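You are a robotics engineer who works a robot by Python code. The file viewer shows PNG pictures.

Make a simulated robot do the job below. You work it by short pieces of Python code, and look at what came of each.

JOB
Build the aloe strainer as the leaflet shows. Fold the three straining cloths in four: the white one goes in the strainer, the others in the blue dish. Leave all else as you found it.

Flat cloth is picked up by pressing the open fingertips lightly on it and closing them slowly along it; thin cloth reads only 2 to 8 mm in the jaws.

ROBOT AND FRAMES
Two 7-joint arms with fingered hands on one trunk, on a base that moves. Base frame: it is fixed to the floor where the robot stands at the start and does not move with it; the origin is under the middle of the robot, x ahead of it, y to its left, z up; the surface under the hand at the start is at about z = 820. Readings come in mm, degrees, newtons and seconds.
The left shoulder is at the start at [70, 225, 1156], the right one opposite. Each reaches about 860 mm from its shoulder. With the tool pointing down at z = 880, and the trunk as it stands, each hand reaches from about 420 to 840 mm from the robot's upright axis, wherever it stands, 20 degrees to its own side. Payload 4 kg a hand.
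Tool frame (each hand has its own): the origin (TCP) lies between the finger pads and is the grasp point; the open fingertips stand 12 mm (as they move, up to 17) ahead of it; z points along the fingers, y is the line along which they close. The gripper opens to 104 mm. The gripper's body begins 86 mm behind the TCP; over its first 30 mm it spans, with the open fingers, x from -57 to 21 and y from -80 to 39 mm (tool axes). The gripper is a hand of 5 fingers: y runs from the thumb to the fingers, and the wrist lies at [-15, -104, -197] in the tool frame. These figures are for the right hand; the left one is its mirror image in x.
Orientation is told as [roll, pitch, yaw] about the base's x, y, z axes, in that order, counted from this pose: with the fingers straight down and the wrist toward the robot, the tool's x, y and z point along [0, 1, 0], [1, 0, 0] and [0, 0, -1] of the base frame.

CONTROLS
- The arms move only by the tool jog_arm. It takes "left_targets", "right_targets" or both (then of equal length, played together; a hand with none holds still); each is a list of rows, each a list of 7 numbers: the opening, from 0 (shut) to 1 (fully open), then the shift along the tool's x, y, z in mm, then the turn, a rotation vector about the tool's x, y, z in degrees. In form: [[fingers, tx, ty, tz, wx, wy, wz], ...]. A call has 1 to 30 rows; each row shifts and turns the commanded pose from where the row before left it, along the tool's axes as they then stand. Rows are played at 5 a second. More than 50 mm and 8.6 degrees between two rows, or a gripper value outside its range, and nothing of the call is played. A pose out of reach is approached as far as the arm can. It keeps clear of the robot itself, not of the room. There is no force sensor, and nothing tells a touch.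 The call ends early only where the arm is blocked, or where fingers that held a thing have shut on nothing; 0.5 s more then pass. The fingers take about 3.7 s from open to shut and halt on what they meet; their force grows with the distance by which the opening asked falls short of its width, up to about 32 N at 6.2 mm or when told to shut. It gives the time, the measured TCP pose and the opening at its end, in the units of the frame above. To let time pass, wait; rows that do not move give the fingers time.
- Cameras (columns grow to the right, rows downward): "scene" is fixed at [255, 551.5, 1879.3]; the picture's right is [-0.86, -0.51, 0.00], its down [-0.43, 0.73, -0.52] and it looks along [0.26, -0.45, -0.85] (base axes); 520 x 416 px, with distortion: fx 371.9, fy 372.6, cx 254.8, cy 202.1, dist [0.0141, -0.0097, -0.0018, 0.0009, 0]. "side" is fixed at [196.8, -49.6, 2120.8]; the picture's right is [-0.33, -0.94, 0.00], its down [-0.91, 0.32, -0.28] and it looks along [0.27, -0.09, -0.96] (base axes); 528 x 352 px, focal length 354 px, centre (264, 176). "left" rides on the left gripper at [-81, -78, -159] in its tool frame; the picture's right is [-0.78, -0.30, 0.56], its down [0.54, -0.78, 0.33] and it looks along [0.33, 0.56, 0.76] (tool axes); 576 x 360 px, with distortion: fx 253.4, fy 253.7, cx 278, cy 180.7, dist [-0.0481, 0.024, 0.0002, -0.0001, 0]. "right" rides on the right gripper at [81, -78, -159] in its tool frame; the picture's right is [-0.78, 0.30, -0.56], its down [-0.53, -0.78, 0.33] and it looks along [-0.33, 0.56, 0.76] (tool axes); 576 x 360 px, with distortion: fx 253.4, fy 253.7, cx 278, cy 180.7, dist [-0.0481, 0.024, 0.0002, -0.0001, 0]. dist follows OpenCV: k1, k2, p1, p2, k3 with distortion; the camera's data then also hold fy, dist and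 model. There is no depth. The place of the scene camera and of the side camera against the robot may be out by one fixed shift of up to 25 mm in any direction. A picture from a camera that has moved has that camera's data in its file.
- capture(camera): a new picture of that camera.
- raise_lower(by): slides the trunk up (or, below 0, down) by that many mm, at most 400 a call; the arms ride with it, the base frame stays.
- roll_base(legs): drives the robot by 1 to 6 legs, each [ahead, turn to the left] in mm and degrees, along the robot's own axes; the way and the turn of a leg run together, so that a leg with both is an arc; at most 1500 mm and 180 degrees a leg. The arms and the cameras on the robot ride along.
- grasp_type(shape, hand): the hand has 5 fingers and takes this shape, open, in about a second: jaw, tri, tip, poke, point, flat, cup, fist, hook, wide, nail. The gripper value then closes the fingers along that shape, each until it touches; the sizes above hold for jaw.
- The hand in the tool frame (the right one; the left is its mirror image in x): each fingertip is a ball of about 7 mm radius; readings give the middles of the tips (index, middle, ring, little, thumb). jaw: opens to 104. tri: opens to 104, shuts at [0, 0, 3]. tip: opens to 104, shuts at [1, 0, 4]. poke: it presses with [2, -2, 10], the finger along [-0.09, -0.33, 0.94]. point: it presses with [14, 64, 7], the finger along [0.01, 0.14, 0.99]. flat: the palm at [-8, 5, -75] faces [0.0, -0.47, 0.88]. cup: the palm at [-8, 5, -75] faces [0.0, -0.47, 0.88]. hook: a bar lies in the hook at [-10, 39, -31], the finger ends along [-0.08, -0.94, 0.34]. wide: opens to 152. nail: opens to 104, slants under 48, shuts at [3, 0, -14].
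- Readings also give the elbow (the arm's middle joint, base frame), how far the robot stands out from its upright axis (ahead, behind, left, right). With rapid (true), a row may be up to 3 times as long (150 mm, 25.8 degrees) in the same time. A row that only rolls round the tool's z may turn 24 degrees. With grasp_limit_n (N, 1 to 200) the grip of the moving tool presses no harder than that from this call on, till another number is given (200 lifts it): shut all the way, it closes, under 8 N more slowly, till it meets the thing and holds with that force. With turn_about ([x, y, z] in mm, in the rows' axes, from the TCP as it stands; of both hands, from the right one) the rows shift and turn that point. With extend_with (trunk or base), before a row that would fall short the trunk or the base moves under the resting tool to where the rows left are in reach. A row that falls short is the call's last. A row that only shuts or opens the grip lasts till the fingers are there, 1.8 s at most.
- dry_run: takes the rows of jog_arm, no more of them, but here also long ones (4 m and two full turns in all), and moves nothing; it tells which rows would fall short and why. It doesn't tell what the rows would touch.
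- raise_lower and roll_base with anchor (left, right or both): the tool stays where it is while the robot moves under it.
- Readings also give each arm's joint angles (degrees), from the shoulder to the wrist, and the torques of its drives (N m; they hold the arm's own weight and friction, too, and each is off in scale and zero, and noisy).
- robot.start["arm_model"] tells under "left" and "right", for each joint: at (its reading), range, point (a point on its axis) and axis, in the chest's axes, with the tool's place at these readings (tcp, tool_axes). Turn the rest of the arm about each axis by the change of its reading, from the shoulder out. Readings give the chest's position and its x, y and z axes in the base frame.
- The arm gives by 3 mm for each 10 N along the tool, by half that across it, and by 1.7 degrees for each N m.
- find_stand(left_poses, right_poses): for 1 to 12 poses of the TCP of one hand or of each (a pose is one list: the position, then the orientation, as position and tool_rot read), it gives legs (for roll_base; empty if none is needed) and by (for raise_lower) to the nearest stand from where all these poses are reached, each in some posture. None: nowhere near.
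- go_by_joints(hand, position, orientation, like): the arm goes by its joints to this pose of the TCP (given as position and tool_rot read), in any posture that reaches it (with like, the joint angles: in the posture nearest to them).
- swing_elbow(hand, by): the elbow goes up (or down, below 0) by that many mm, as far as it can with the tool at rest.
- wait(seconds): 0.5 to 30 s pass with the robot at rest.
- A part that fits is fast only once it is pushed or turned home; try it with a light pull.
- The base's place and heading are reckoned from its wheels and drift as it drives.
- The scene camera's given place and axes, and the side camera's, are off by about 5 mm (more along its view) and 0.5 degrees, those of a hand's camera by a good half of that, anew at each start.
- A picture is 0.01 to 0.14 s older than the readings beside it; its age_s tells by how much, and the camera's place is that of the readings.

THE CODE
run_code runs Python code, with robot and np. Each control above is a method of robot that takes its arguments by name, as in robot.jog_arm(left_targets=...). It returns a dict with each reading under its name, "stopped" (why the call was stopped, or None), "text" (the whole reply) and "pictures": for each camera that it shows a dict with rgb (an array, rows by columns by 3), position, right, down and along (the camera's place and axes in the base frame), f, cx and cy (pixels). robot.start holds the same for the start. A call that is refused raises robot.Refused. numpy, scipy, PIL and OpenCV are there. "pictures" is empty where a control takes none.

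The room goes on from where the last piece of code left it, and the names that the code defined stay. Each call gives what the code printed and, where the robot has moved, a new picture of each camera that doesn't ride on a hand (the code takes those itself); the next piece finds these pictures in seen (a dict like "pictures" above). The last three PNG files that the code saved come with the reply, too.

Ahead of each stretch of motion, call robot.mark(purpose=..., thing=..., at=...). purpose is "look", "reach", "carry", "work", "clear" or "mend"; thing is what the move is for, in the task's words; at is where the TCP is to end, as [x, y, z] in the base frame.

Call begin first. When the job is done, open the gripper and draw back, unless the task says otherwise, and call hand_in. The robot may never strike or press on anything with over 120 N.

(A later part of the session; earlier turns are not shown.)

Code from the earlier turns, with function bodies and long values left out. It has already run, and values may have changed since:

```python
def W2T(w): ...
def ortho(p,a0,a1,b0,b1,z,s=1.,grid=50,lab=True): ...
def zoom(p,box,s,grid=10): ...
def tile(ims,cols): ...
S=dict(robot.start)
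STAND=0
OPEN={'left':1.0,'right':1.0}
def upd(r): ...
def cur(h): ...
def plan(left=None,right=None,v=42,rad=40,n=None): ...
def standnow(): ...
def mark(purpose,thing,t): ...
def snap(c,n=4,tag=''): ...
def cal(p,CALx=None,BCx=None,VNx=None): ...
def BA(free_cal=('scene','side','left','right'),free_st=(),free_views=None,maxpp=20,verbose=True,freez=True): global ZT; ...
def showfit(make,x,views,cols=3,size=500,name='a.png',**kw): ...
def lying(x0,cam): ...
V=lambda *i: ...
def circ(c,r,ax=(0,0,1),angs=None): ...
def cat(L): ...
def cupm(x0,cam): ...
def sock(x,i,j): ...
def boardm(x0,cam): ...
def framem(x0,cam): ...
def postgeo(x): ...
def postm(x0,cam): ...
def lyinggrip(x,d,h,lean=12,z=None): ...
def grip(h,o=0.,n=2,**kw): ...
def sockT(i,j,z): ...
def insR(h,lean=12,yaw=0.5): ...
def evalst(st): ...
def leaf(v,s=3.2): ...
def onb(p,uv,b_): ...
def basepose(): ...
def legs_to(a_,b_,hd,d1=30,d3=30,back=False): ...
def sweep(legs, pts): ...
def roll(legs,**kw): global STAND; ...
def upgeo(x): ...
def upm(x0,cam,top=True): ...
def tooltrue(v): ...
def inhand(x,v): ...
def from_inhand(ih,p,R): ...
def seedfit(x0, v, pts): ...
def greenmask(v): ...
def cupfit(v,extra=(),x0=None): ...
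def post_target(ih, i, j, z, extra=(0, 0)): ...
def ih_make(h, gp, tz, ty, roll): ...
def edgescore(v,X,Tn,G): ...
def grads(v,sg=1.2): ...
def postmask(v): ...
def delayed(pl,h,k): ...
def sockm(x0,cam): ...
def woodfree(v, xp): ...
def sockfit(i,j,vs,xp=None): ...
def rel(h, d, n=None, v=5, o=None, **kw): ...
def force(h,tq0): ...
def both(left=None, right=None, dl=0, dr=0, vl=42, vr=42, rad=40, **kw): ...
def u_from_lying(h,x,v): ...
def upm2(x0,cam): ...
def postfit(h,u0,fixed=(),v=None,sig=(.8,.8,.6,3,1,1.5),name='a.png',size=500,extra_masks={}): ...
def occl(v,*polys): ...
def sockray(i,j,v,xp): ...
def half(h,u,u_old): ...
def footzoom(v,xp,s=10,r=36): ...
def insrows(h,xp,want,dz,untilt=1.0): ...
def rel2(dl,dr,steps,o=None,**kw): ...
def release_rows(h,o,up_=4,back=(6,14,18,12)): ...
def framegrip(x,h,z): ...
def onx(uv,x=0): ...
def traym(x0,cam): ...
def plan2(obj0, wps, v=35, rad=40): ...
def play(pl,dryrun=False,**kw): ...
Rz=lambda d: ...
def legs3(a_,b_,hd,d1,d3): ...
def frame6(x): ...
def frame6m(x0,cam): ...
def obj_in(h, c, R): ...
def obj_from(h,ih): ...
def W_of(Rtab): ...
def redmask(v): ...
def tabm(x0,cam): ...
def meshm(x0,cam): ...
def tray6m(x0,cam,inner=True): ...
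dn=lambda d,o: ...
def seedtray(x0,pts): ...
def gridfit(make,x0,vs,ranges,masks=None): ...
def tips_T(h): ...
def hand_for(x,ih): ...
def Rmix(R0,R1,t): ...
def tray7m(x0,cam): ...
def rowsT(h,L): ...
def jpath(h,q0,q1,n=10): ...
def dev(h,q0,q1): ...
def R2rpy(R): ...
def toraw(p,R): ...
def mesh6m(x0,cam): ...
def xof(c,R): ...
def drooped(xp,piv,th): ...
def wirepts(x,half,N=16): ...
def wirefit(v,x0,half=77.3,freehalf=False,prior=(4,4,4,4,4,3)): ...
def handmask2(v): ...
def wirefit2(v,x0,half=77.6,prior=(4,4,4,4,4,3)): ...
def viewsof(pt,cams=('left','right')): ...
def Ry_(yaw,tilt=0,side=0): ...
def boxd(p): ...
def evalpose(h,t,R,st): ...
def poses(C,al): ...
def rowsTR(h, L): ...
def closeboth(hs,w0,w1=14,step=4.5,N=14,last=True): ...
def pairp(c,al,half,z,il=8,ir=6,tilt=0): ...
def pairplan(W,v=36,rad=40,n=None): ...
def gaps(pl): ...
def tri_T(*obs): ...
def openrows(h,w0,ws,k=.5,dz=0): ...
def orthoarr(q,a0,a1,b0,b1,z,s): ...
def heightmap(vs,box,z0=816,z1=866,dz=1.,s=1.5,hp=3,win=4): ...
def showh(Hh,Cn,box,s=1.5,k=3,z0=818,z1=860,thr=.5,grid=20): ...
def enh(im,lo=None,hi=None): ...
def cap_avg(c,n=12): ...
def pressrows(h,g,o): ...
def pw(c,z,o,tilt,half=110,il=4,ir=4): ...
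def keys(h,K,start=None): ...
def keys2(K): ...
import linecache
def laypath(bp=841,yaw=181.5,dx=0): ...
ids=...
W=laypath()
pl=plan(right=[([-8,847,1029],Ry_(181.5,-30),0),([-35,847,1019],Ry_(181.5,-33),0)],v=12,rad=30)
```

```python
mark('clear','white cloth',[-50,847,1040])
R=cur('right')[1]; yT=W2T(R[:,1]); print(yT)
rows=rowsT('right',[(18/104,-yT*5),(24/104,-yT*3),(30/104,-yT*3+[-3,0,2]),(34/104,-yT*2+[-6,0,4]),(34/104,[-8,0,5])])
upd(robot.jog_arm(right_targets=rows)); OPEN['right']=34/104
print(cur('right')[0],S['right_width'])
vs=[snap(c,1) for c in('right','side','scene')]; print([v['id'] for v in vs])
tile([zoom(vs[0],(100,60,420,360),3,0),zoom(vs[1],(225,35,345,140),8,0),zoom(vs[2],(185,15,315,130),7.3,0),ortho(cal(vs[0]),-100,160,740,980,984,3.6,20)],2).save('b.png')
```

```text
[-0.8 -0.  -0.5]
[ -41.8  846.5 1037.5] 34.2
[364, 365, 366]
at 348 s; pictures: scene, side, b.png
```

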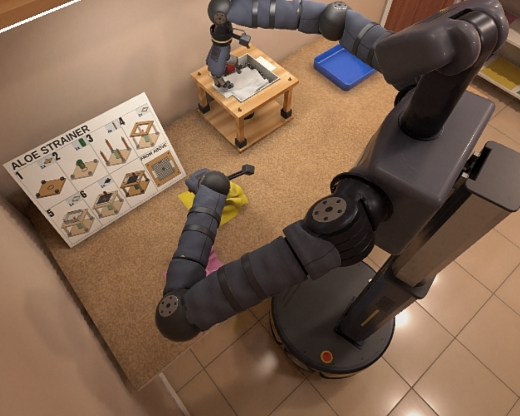

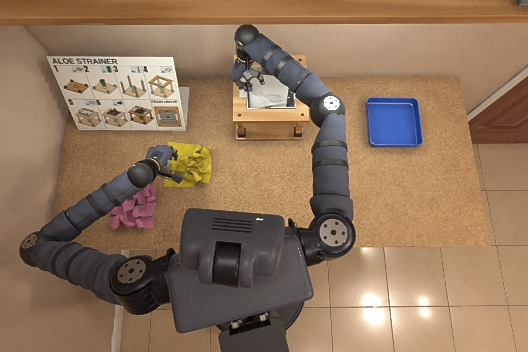

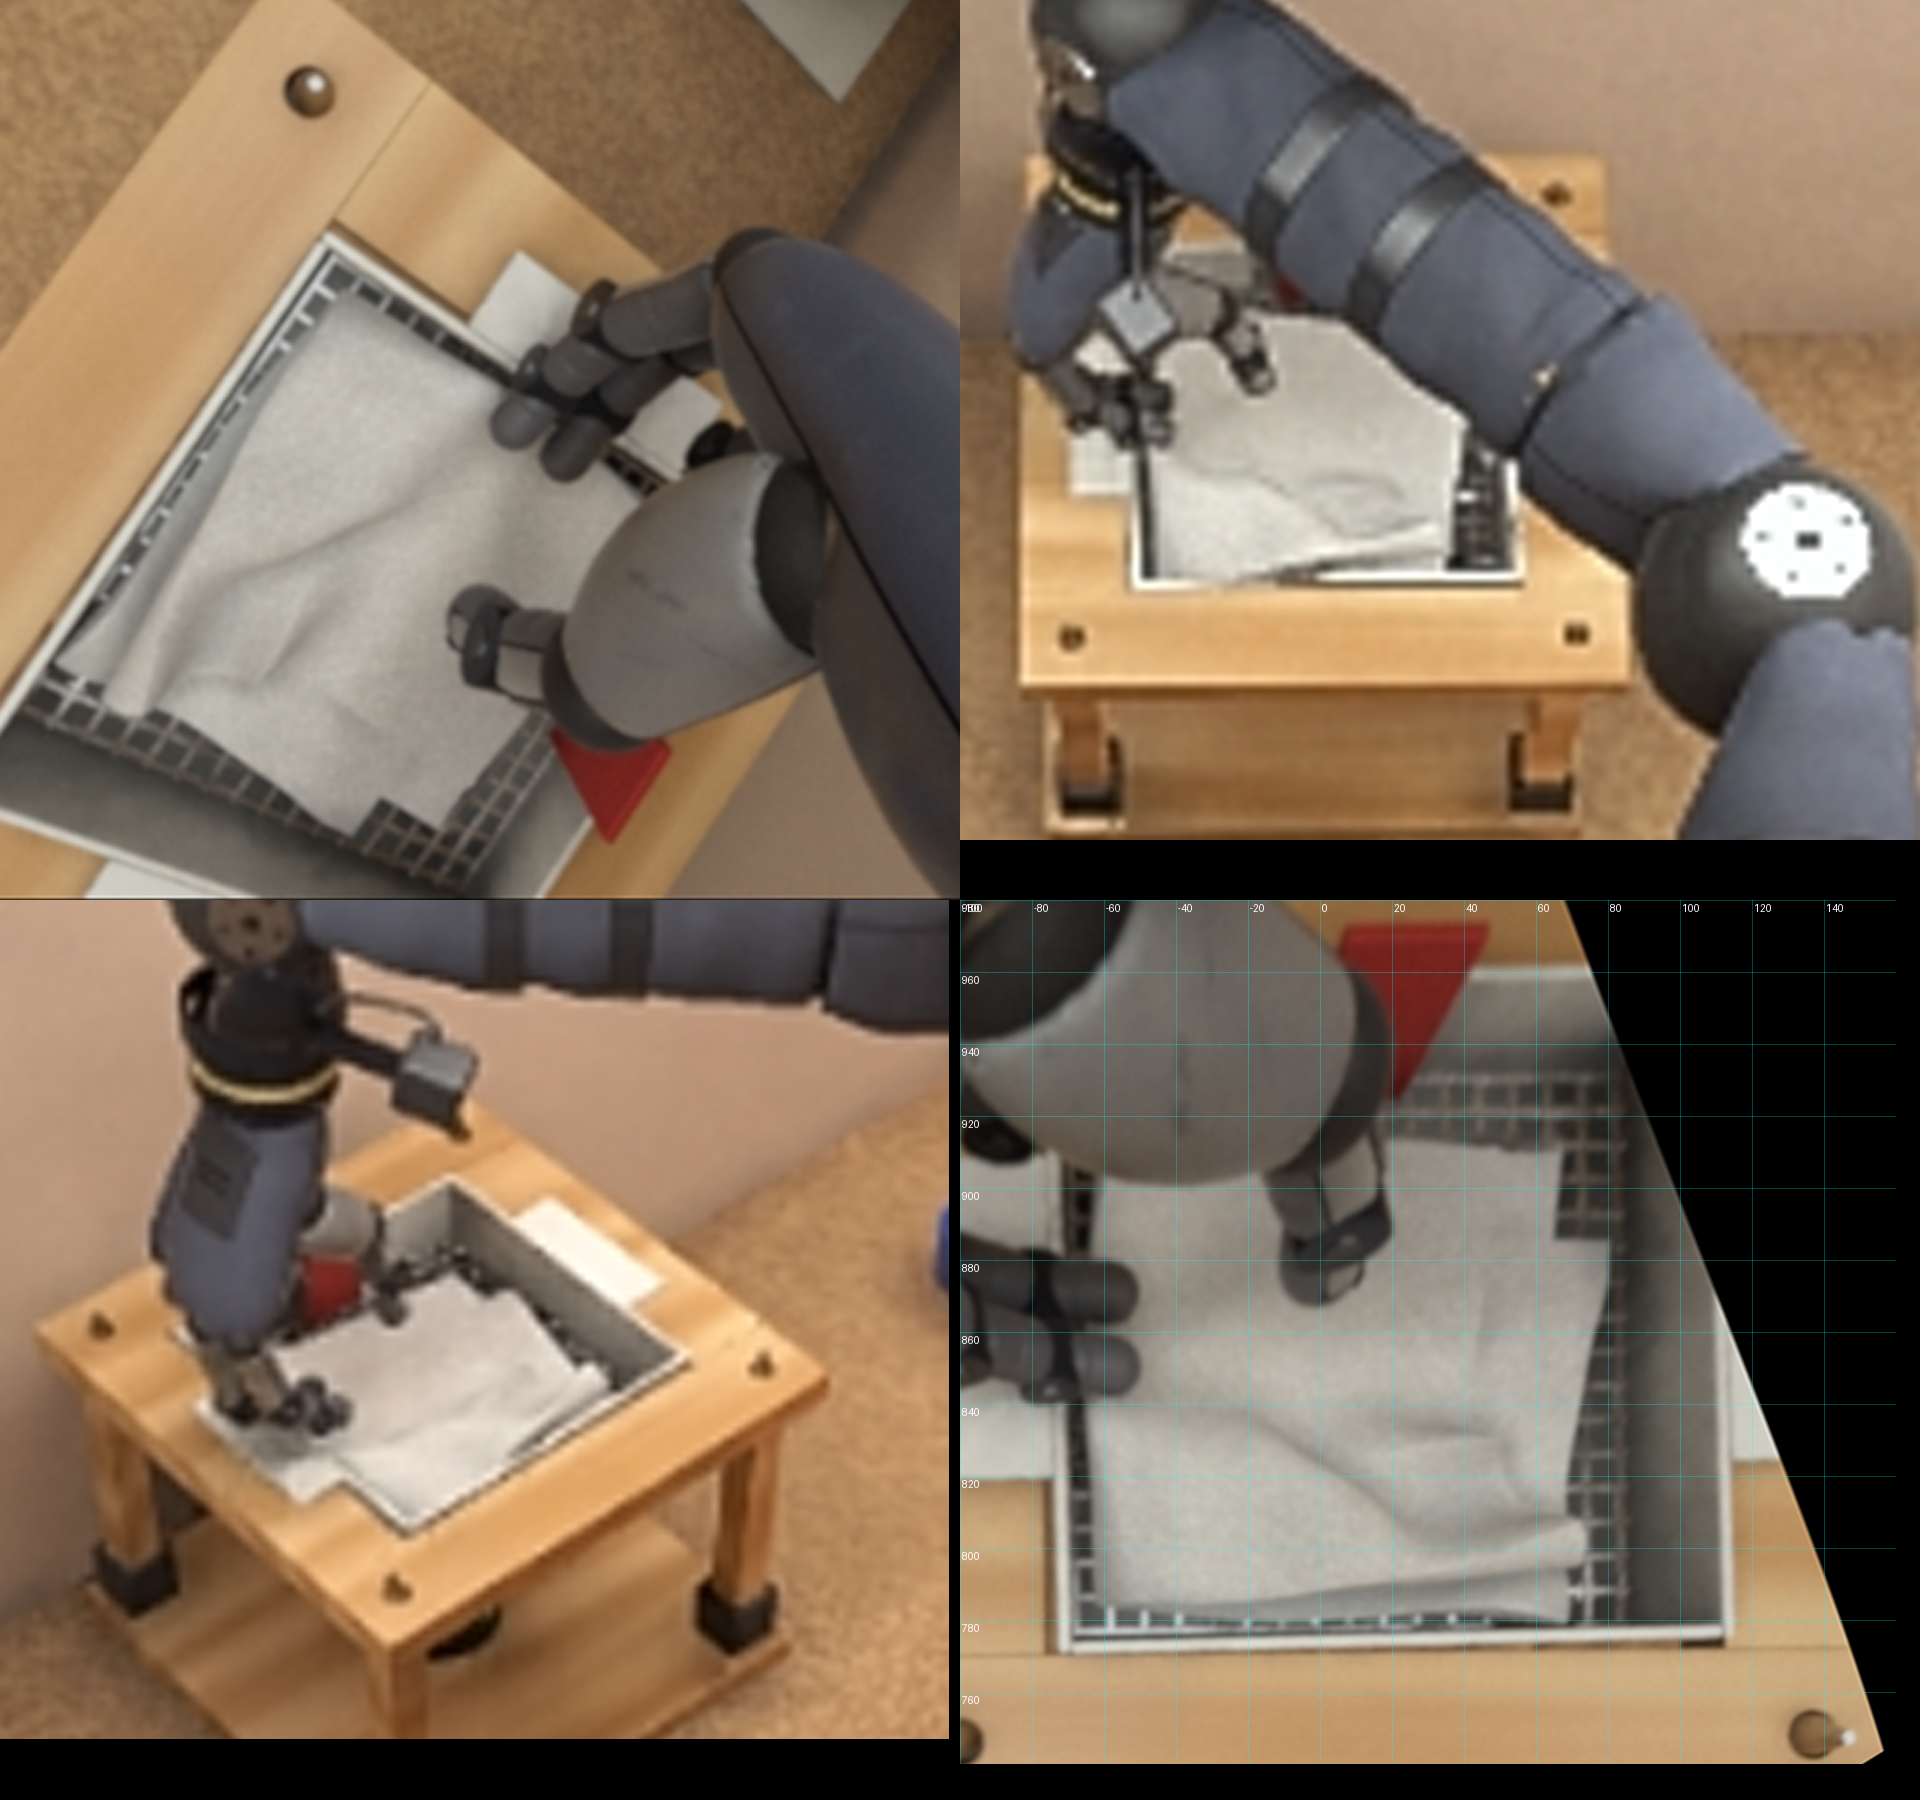

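```python
vl=snap('left',3); print(vl['id'])
tile([ortho(cal(v),-430,-170,510,770,822,3.6,20) for v in [vl]+V(328,330,331)],2).save('a.png')
zoom(vl,(260,100,470,330),5,0).save('b.png')
```

```text
367
at 348 s; pictures: a.png, b.png
```

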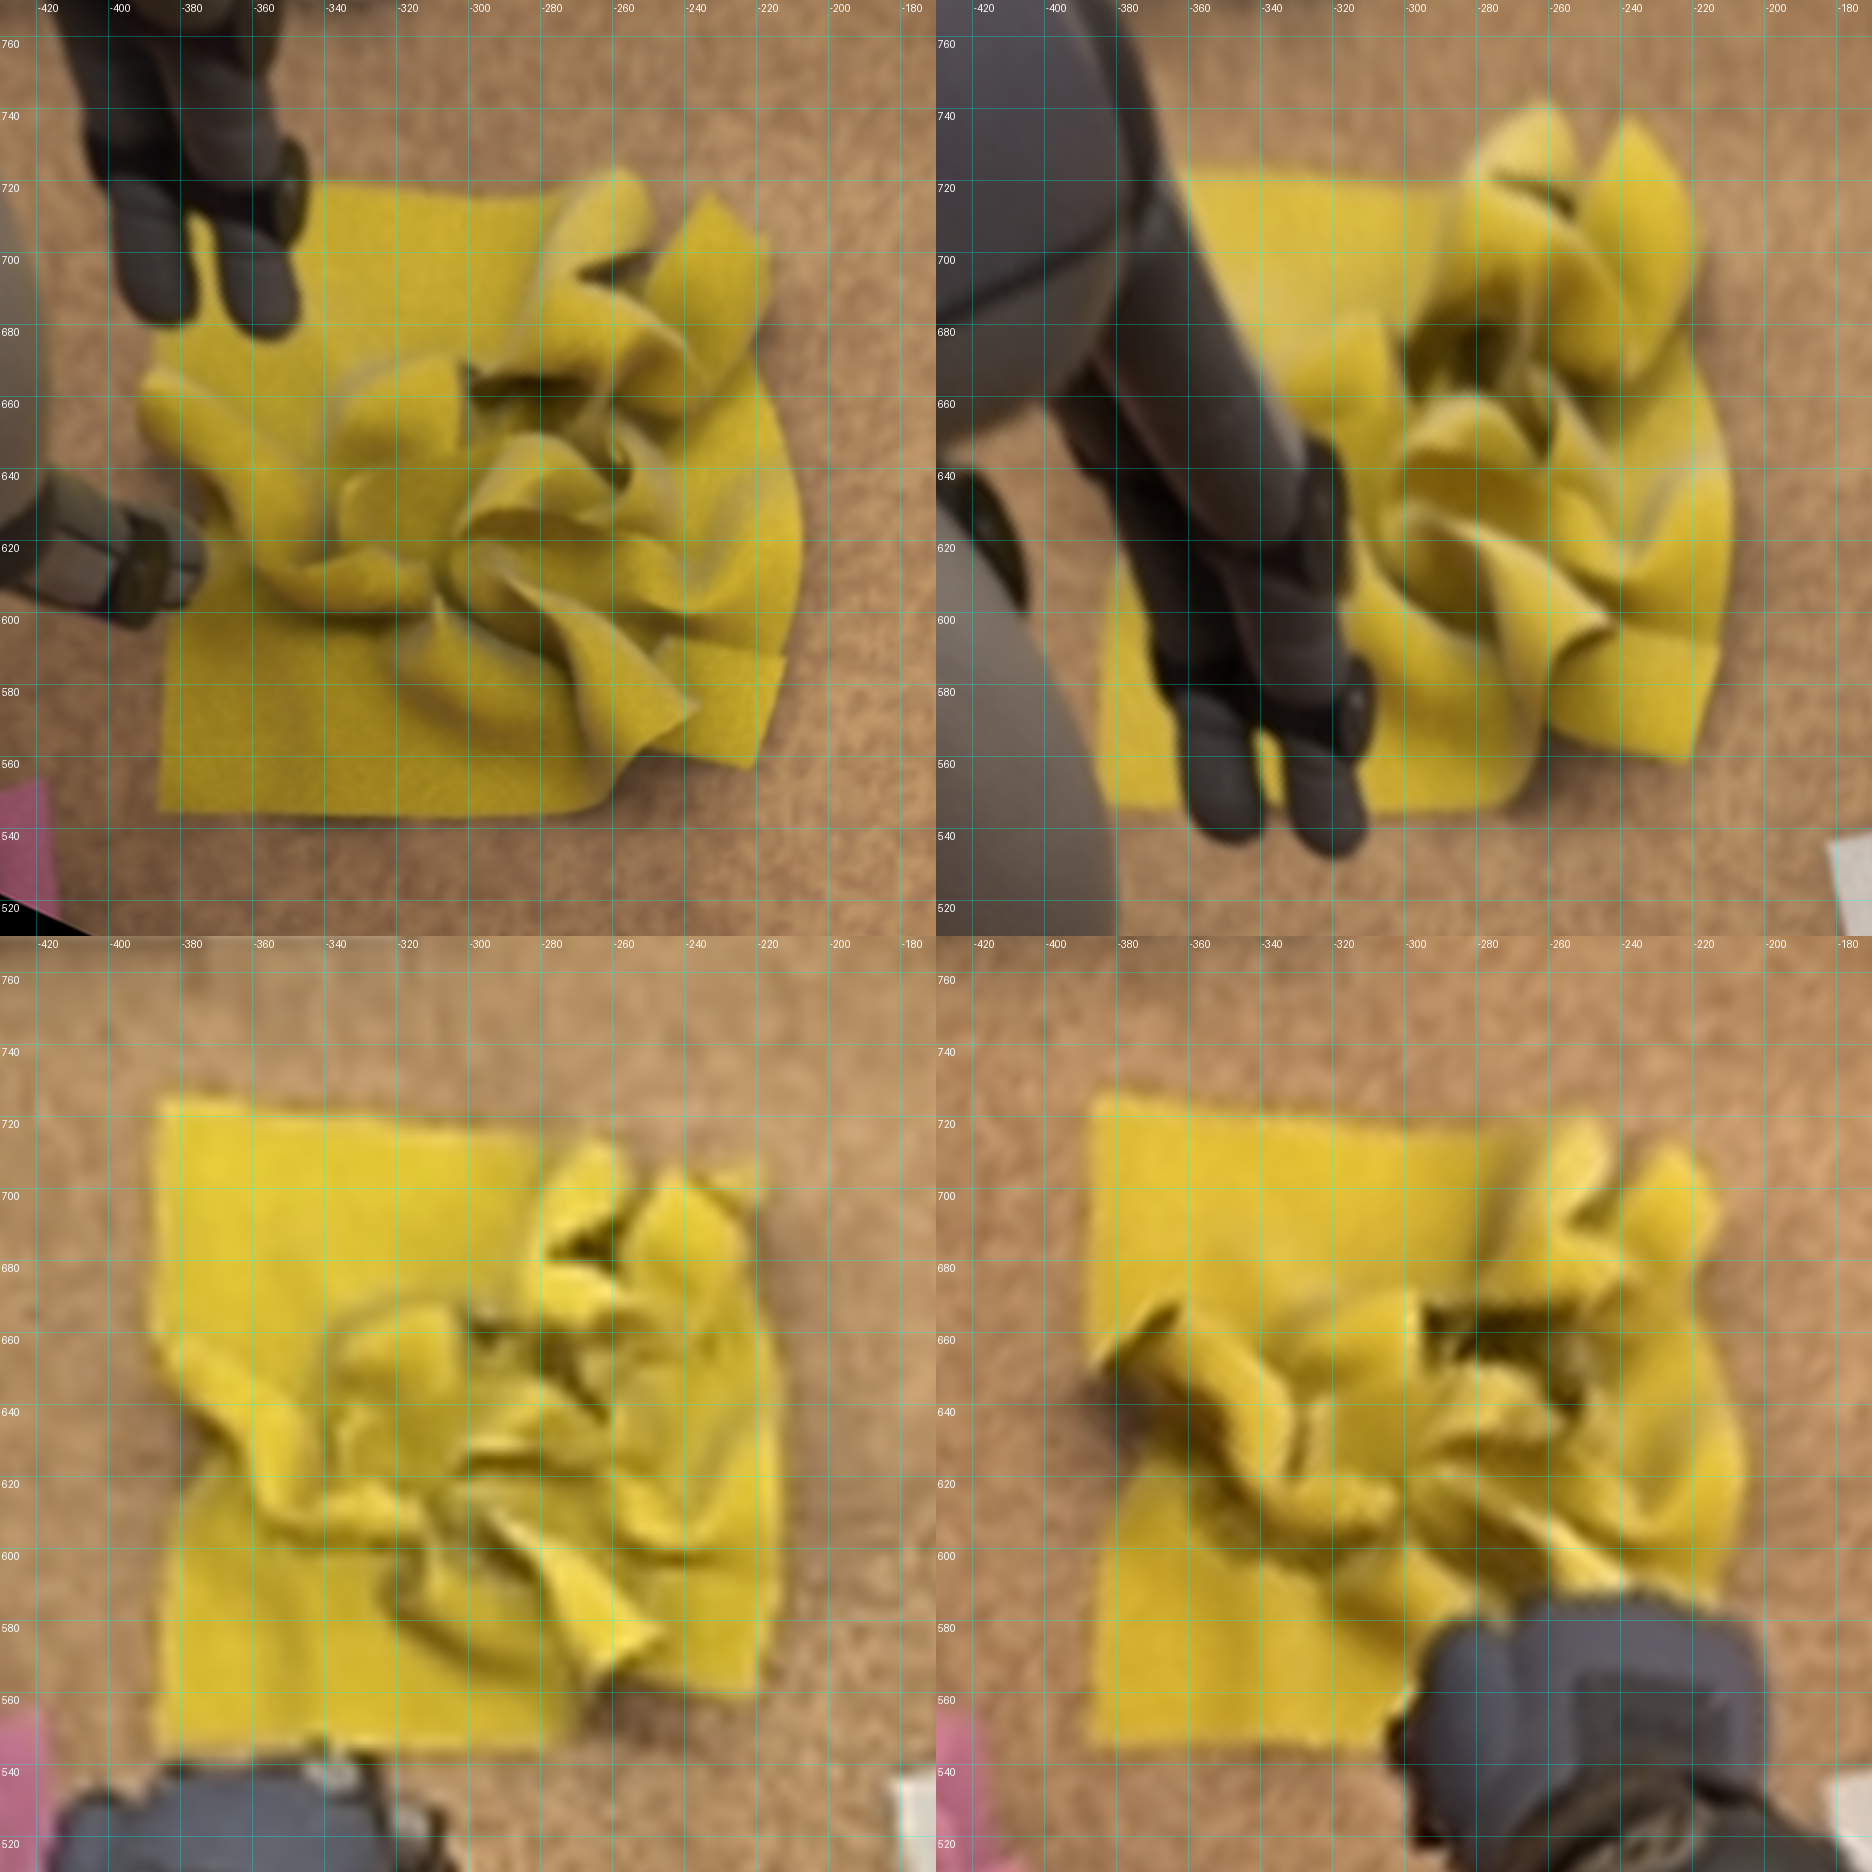

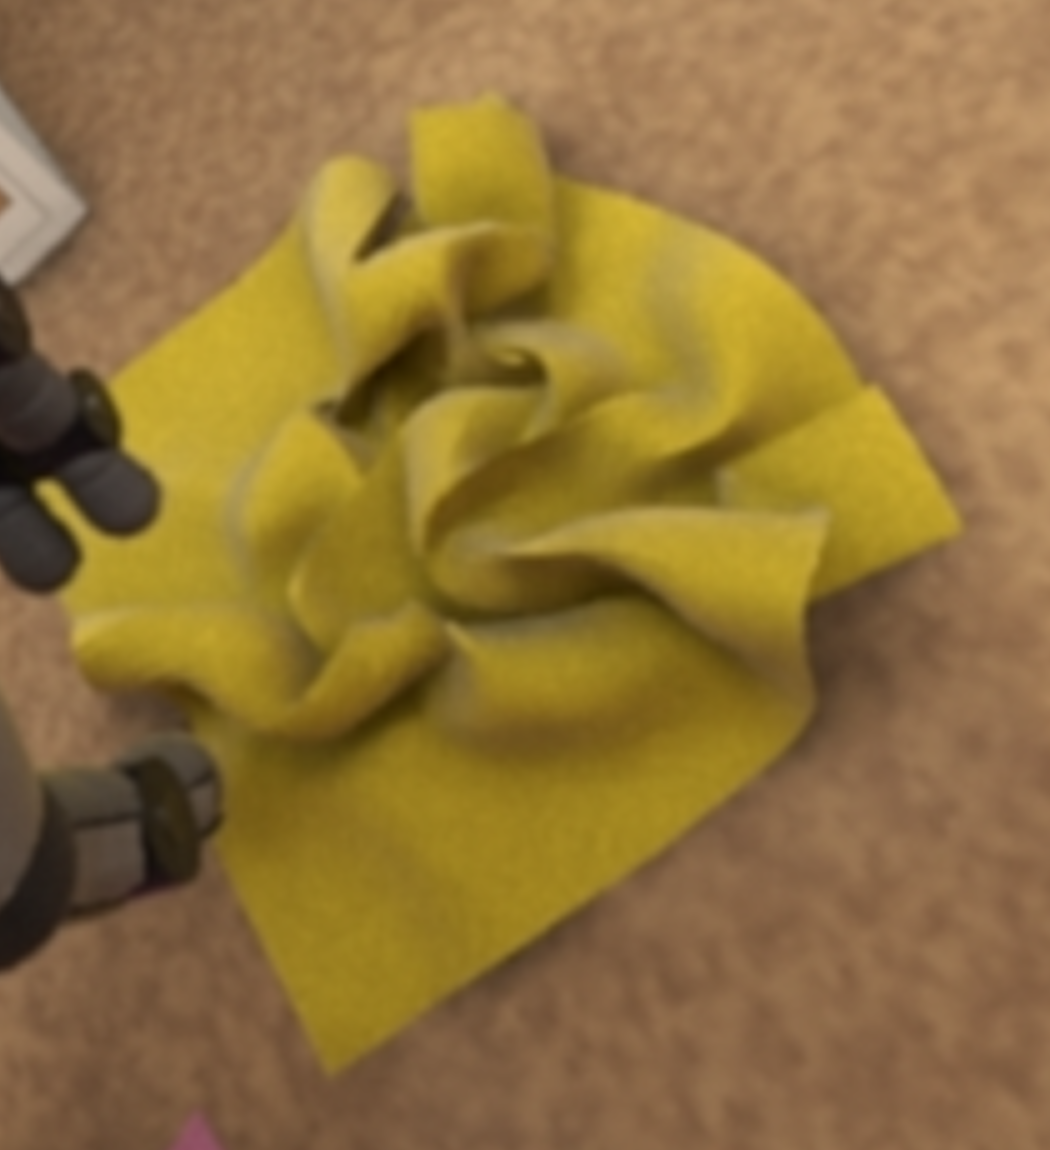

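```python
ks=sorted([k for k in linecache.cache if k.startswith('code')],key=lambda k:int(k[4:]))
print(len(ks),ks[:3],ks[-5:])
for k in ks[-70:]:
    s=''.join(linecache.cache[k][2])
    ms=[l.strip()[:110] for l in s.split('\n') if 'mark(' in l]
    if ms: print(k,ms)
```

```text
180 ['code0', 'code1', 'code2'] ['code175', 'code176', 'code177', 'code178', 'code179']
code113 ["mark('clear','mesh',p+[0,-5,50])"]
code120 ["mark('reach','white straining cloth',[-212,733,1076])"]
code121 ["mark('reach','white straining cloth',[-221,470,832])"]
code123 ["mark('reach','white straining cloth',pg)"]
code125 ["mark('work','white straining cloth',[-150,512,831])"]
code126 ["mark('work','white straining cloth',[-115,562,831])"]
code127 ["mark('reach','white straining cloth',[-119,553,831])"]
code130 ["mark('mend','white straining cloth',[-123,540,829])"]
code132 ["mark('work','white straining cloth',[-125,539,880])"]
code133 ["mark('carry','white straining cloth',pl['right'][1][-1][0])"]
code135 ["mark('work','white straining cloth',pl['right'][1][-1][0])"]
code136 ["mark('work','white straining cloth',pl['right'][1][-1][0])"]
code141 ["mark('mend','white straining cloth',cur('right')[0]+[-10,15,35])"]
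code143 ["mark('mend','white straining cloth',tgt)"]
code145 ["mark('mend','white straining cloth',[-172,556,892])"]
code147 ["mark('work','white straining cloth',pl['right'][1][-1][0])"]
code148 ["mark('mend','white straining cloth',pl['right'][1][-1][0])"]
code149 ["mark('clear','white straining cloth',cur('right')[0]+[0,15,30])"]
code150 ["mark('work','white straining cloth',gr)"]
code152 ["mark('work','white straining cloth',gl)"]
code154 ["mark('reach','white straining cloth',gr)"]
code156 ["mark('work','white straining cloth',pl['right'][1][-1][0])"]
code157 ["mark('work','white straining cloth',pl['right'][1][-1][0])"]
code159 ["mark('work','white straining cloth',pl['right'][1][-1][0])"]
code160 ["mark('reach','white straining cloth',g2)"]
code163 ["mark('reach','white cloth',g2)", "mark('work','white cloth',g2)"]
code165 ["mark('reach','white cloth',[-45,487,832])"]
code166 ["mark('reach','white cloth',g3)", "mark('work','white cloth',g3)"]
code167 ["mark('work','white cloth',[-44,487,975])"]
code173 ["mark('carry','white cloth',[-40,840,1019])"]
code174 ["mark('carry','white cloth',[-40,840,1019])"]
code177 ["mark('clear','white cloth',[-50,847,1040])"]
at 348 s; pictures: none, as the robot has not moved
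```

```python
cT=W2T(standnow()[0]); hd0=basepose()[2]+19.2; ST=(cT[0],cT[1],hd0,cT[2]); print(np.round(ST))
def fmap(h,yaw,z,As,Bs,st=None,tilt=0):
    print(h,'yaw',yaw,'z',z,'tilt',tilt,'cols a',As)
    for b in Bs:
        out=[]
        for a in As:
            m,cl,d,q=evalpose(h,np.array([a,b,z],float),Ry_(yaw,tilt),st or ST); out.append('%4.0f/%4.0f'%(m,cl))
        print(' b',b,' '.join(out))
Bs=[740,660,580,540,500,460,420]
for z in(830,980):
    fmap('left',92,z,[-500,-440,-380,-320,-260],Bs)
    fmap('right',104,z,[-300,-240,-180,-120,-60],Bs)
fmap('right',104,850,[-300,-240,-180,-120,-60],Bs[2:],tilt=28)
fmap('left',96,850,[-500,-440,-380,-320,-260],Bs[2:],tilt=28)
fmap('right',140,830,[-420,-360,-300,-240,-180,-120,-60],Bs)
fmap('right',190,830,[-360,-300,-240,-180,-120,-60],Bs)
```

```text
[ -62.  186.   14. 1264.]
left yaw 92 z 830 tilt 0 cols a [-500, -440, -380, -320, -260]
 b 740   68/ 164   65/ 157   60/ 147   55/ 133   48/ 117
 b 660   53/ 187   47/ 179   43/ 168   41/ 152   40/ 134
 b 580   39/ 206   33/ 199   28/ 187   26/ 167   26/ 137
 b 540   33/ 213   27/ 207   22/ 172   20/ 134   20/ 111
 b 500   28/ 218   22/ 177   17/ 146   14/ 103   14/  74
 b 460   24/ 196   17/ 151   12/ 116   10/  76    9/  39
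 b 420   21/ 181   14/ 131    8/  90    6/  58    5/  11
right yaw 104 z 830 tilt 0 cols a [-300, -240, -180, -120, -60]
 b 740   19/  56   30/  75   41/  97   44/ 120   43/ 142
 b 660   21/  49   31/  70   33/  94   35/ 119   30/ 144
 b 580   20/  36   23/  57   23/  83   25/  97   20/  94
 b 540   19/  25   19/  47   19/  74   21/  68   16/  60
 b 500   17/  11   15/  34   14/  51   17/  38   13/  25
 b 460   14/  -5   11/  21   11/  16   13/   5   11/  -5
 b 420   11/ -20    9/  -2    8/ -10   11/ -14   10/ -14
left yaw 92 z 980 tilt 0 cols a [-500, -440, -380, -320, -260]
 b 740   57/ 181   51/ 174   47/ 165   44/ 153   40/ 139
 b 660   40/ 201   33/ 194   29/ 183   27/ 169   27/ 153
 b 580   25/ 218   18/ 212   13/ 198   11/ 166   11/ 146
 b 540   19/ 222   11/ 194    6/ 168    3/ 131    3/ 107
 b 500   13/ 206    5/ 162   -1/ 131   -6/ 114   -6/  89
 b 460    8/ 183   -0/ 134  -12/  95  -18/  75  -17/  61
 b 420    4/ 167   -9/ 112  -24/  63  -33/  36  -29/  22
right yaw 104 z 980 tilt 0 cols a [-300, -240, -180, -120, -60]
 b 740   23/  86   29/ 104   28/ 123   30/ 142   30/ 161
 b 660   22/  85   21/ 105   21/ 124   22/ 143   15/ 163
 b 580   13/  76    9/  91    8/ 110    9/ 107    3/  93
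 b 540    7/  66    3/  81    2/  83    2/  68   -3/  63
 b 500    1/  56    1/  58    0/  44    0/  30   -8/  42
 b 460    0/  34    0/  20    0/   5    0/  -9  -11/  13
 b 420    0/  -2    0/ -19    0/ -34    0/ -48  -20/ -34
right yaw 104 z 850 tilt 28 cols a [-300, -240, -180, -120, -60]
 b 580   20/   4   29/  36   31/  68   26/  56   20/  58
 b 540   18/  -4   28/  30   29/  53   24/  45   18/  41
 b 500   16/ -10   26/  24   28/  39   23/  38   17/  38
 b 460   15/ -15   25/  18   28/  38   23/  38   17/  38
 b 420   13/ -21   23/  13   27/  38   24/  38   18/  38
left yaw 96 z 850 tilt 28 cols a [-500, -440, -380, -320, -260]
 b 580   34/ 208   28/ 196   24/ 151   23/ 114   23/  94
 b 540   30/ 212   24/ 173   20/ 131   18/  90   19/  66
 b 500   27/ 194   21/ 151   17/ 119   15/  74   15/  46
 b 460   25/ 181   18/ 136   14/ 103   12/  70   13/  41
 b 420   23/ 177   17/ 130   13/  95   11/  76   11/  44
right yaw 140 z 830 tilt 0 cols a [-420, -360, -300, -240, -180, -120, -60]
 b 740 -189/ 147   14/  54   27/  75   38/  97   48/ 118   53/ 139   48/ 159
 b 660    6/  34   19/  54   30/  75   40/  97   44/ 120   38/ 143   33/ 166
 b 580    8/  27   19/  45   30/  67   40/  91   33/ 116   26/ 127   21/ 127
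 b 540    7/  20   18/  38   29/  59   37/  84   28/ 106   21/  99   16/  89
 b 500    6/  12   17/  28   27/  50   34/  76   24/  78   17/  64   11/  51
 b 460    5/   2   15/  17   25/  39   31/  55   22/  42   14/  29    8/  16
 b 420    3/ -10   13/   3   23/  26   29/  20   20/   8   12/  -2    6/ -10
right yaw 190 z 830 tilt 0 cols a [-360, -300, -240, -180, -120, -60]
 b 740  -22/  50   19/  69   32/  93   43/ 115   52/ 135   61/ 151
 b 660   16/  59   29/  83   40/ 106   50/ 127   54/ 147   49/ 165
 b 580   21/  64   32/  86   42/ 109   44/ 131   38/ 153   34/ 154
 b 540   22/  62   32/  85   43/ 107   38/ 130   32/ 131   27/ 119
 b 500   21/  58   32/  80   41/ 104   32/ 110   26/  98   21/  87
 b 460   20/  52   31/  74   36/  90   28/  80   21/  70   16/  62
 b 420   19/  43   29/  65   33/  64   24/  57   17/  52   11/  50
at 348 s; pictures: none, as the robot has not moved
```

```python
YT='yellow straining cloth'
gl=np.array([-373,560,831.3]); Rl=Ry_(74,0); gr=np.array([-227,566,831.]); Rr=Ry_(143,-2)
pR,RR=cur('right')
wr=[(pR+[-8,-25,35],Ry_(179,-28),.3),([-110,700,1050],Ry_(162,-10),.2),([-195,575,915],Rr,0),(gr+[8,-6,20],Rr,0)]
wl=[(gl+[10,8,60],Ry_(76),.1),(gl+[0,0,20],Rl,0)]
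pl=plan(left=wl,right=wr,v=40,rad=50); gaps(pl)
mark('reach',YT,gr)
if play(pl,True):
    play(pl)
    vs=[snap(c,1) for c in('left','right','side','scene')]; print([v['id'] for v in vs])
    print(S['left_fingertips'],S['right_fingertips'])
    tile([ortho(cal(v),-430,-150,500,760,822,3.3,20) for v in vs[:2]],2).save('a.png')
    tile([zoom(vs[2],(225,35,345,140),8,0),zoom(vs[3],(185,15,315,130),7.3,0)],2).save('b.png')
```

```text
spacing [401, 400, 394, 371, 346, 322, 298, 273, 248, 223, 200, 180, 166, 158, 154] cam min 107
14 every row is in reach
left track: max err 0.0 min margin 19 q end [ 35  63 -69 119  34 -44  36] elbow end [-600.  227. 1132.] min elbow z 1132
right track: max err 0.0 min margin 26 q end [ 52  20 -90 110  23 -68  57] elbow end [ 173.  572. 1068.] min elbow z 1068
left at [-372.5  560.4  851.8] off [0.5 0.4 0.5] ang 0.2 w 0.0 q [46, 64, -81, 119, 33, -42, 42] elb [-604.0, 242.0, 1154.0]
right at [-217.5  560.   850.5] off [ 1.5 -0.  -0.5] ang 0.6 w 0.0 q [56, 20, -95, 110, 24, -66, 60] elb [176.0, 577.0, 1084.0]
[368, 369, 370, 371]
[[-8.7, 3.2, 3.0], [9.0, 1.4, 4.0], [24.7, -6.9, -58.2], [36.0, -7.4, -64.1], [0.4, -4.2, 1.8]] [[9.3, 3.3, 4.5], [-9.0, 1.6, 2.6], [-25.3, -7.2, -59.6], [-36.7, -7.6, -64.9], [-0.1, -3.9, 2.0]]
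at 351 s; pictures: scene, side, a.png, b.png
```

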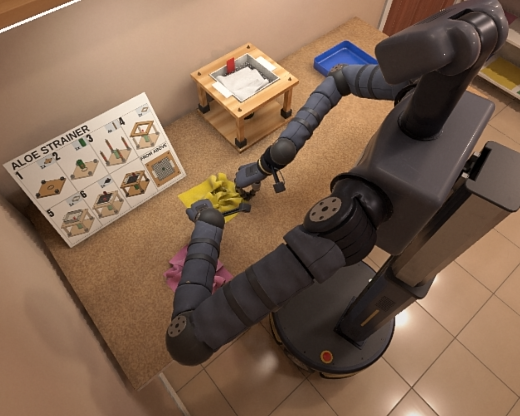

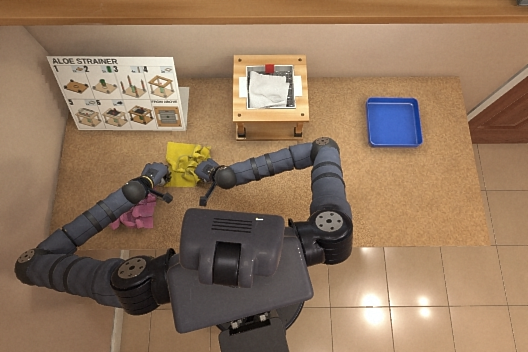

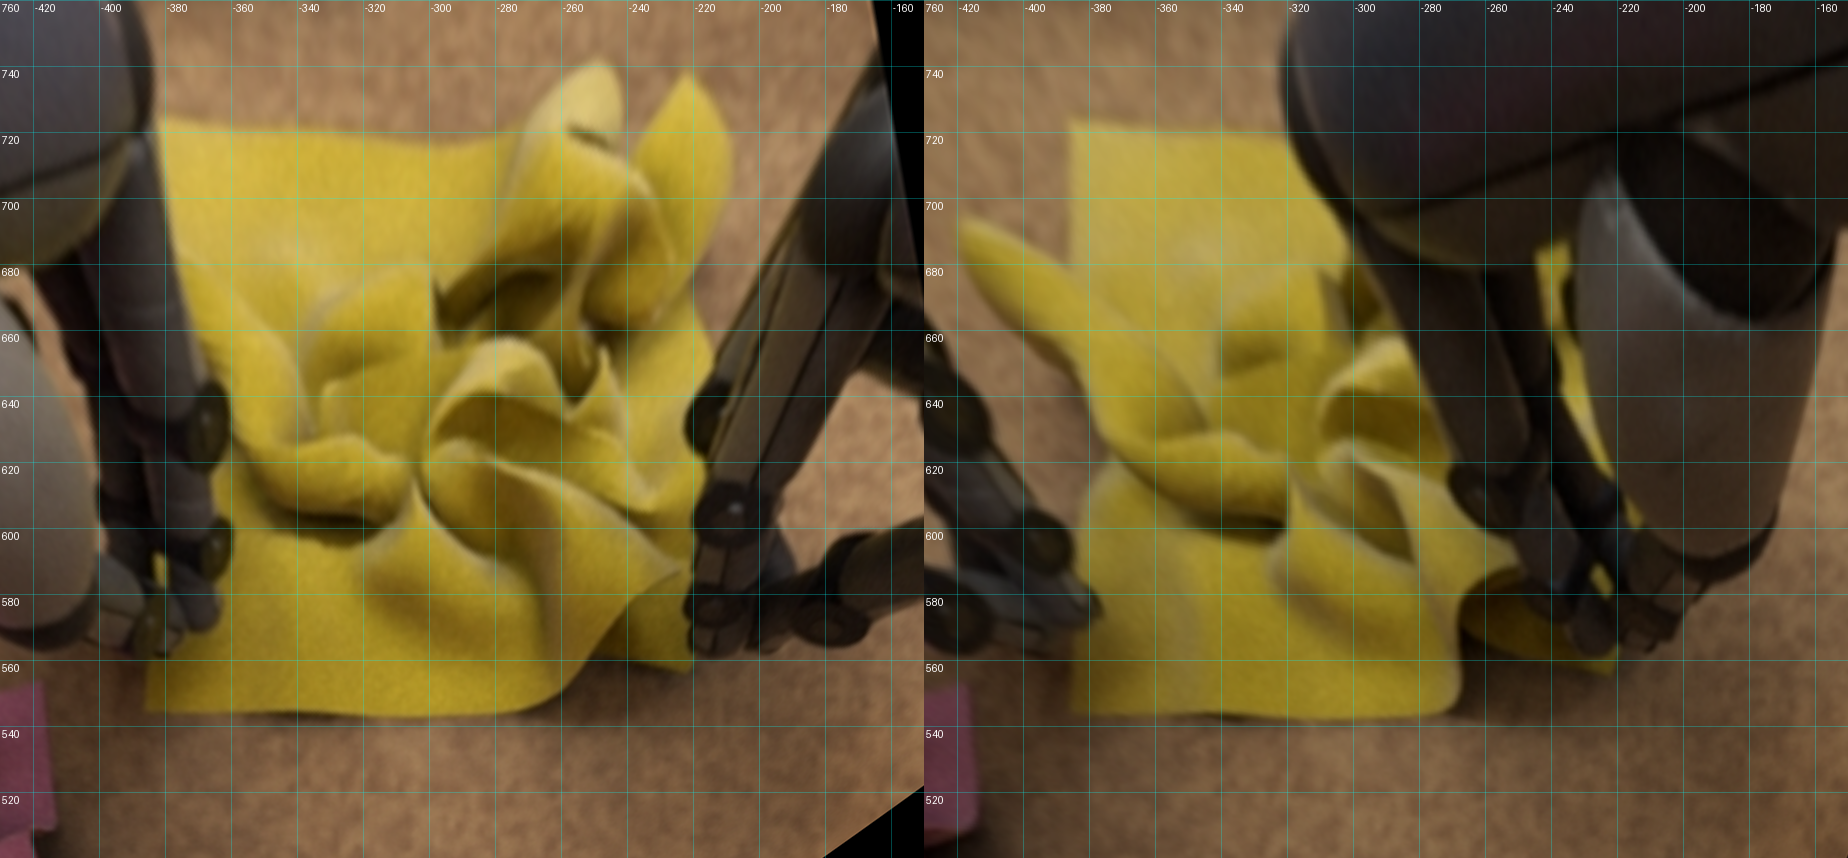

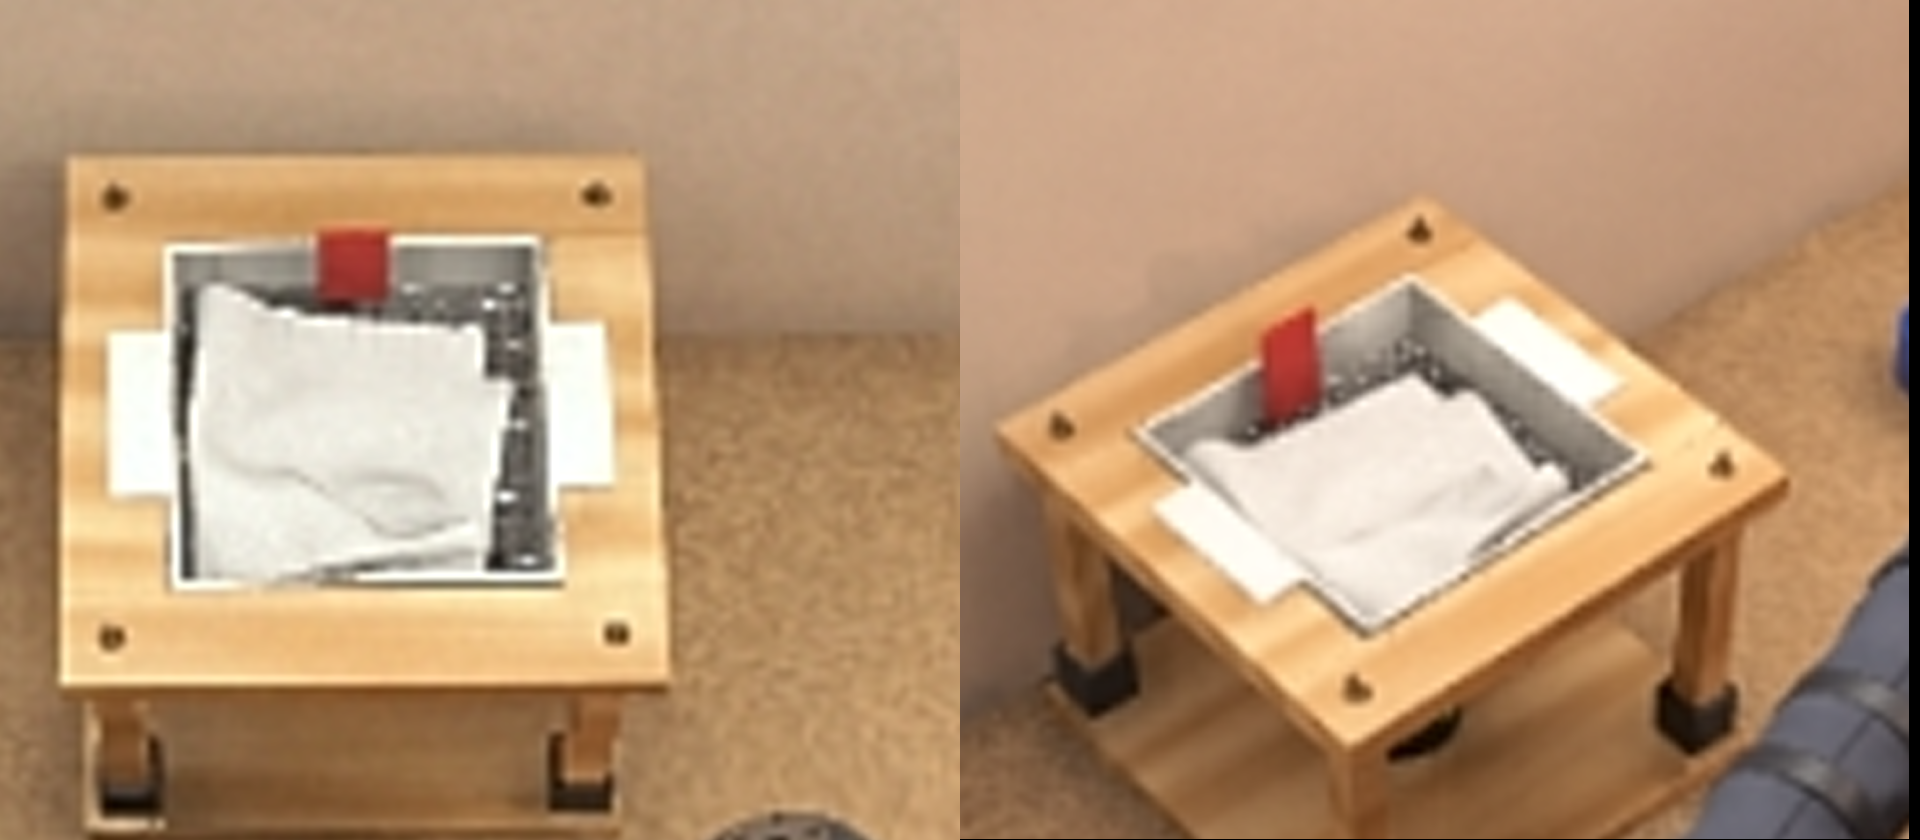

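```python
tqL=np.array(S['left_joint torques']); tqR=np.array(S['right_joint torques'])
gl=np.array([-372,558,830.4]); gr=np.array([-229,571,830.8])
def pressrows2(h,g,o):
    d=g-cur(h)[0]; return rowsT(h,[(o,[d[0]*.5,d[1]*.5,d[2]*.4]),(o,[d[0]*.5,d[1]*.5,d[2]*.3]),(o,[0,0,d[2]*.2]),(o,[0,0,d[2]*.1])])
upd(robot.jog_arm(left_targets=pressrows2('left',gl,0),right_targets=pressrows2('right',gr,0)))
print(cur('left')[0],cur('right')[0],force('left',tqL),force('right',tqR))
mark('work',YT,[-162,545,831])
L=[(0,[0,-2,0]),(0,[-1,-5,0]),(0,[-1,-8,0]),(0,[0,-8,0]),(0,[0,-8,0]),(0,[0,-4,0])]
Rr_=[(0,[6,-2,0]),(0,[12,-5,0]),(0,[15,-6,0]),(0,[15,-6,0]),(0,[13,-5,0]),(0,[6,-2,0])]
upd(robot.jog_arm(left_targets=rowsT('left',L),right_targets=rowsT('right',Rr_)))
print(cur('left')[0],cur('right')[0],force('left',tqL),force('right',tqR))
vs=[snap(c,1) for c in('left','right','side','scene')]; print([v['id'] for v in vs])
tile([ortho(cal(v),-450,-110,460,760,822,2.7,20) for v in vs],2).save('a.png')
```

```text
[-371.4  557.7  832.5] [-229.5  571.3  832.4] [0.  0.1 4.9] [0.7 0.3 3.7]
[-373.4  522.6  832.4] [-162.6  545.2  832.4] [0.5 5.5 0.7] [-5.4  2.1  1.8]
[372, 373, 374, 375]
at 354 s; pictures: scene, side, a.png
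```

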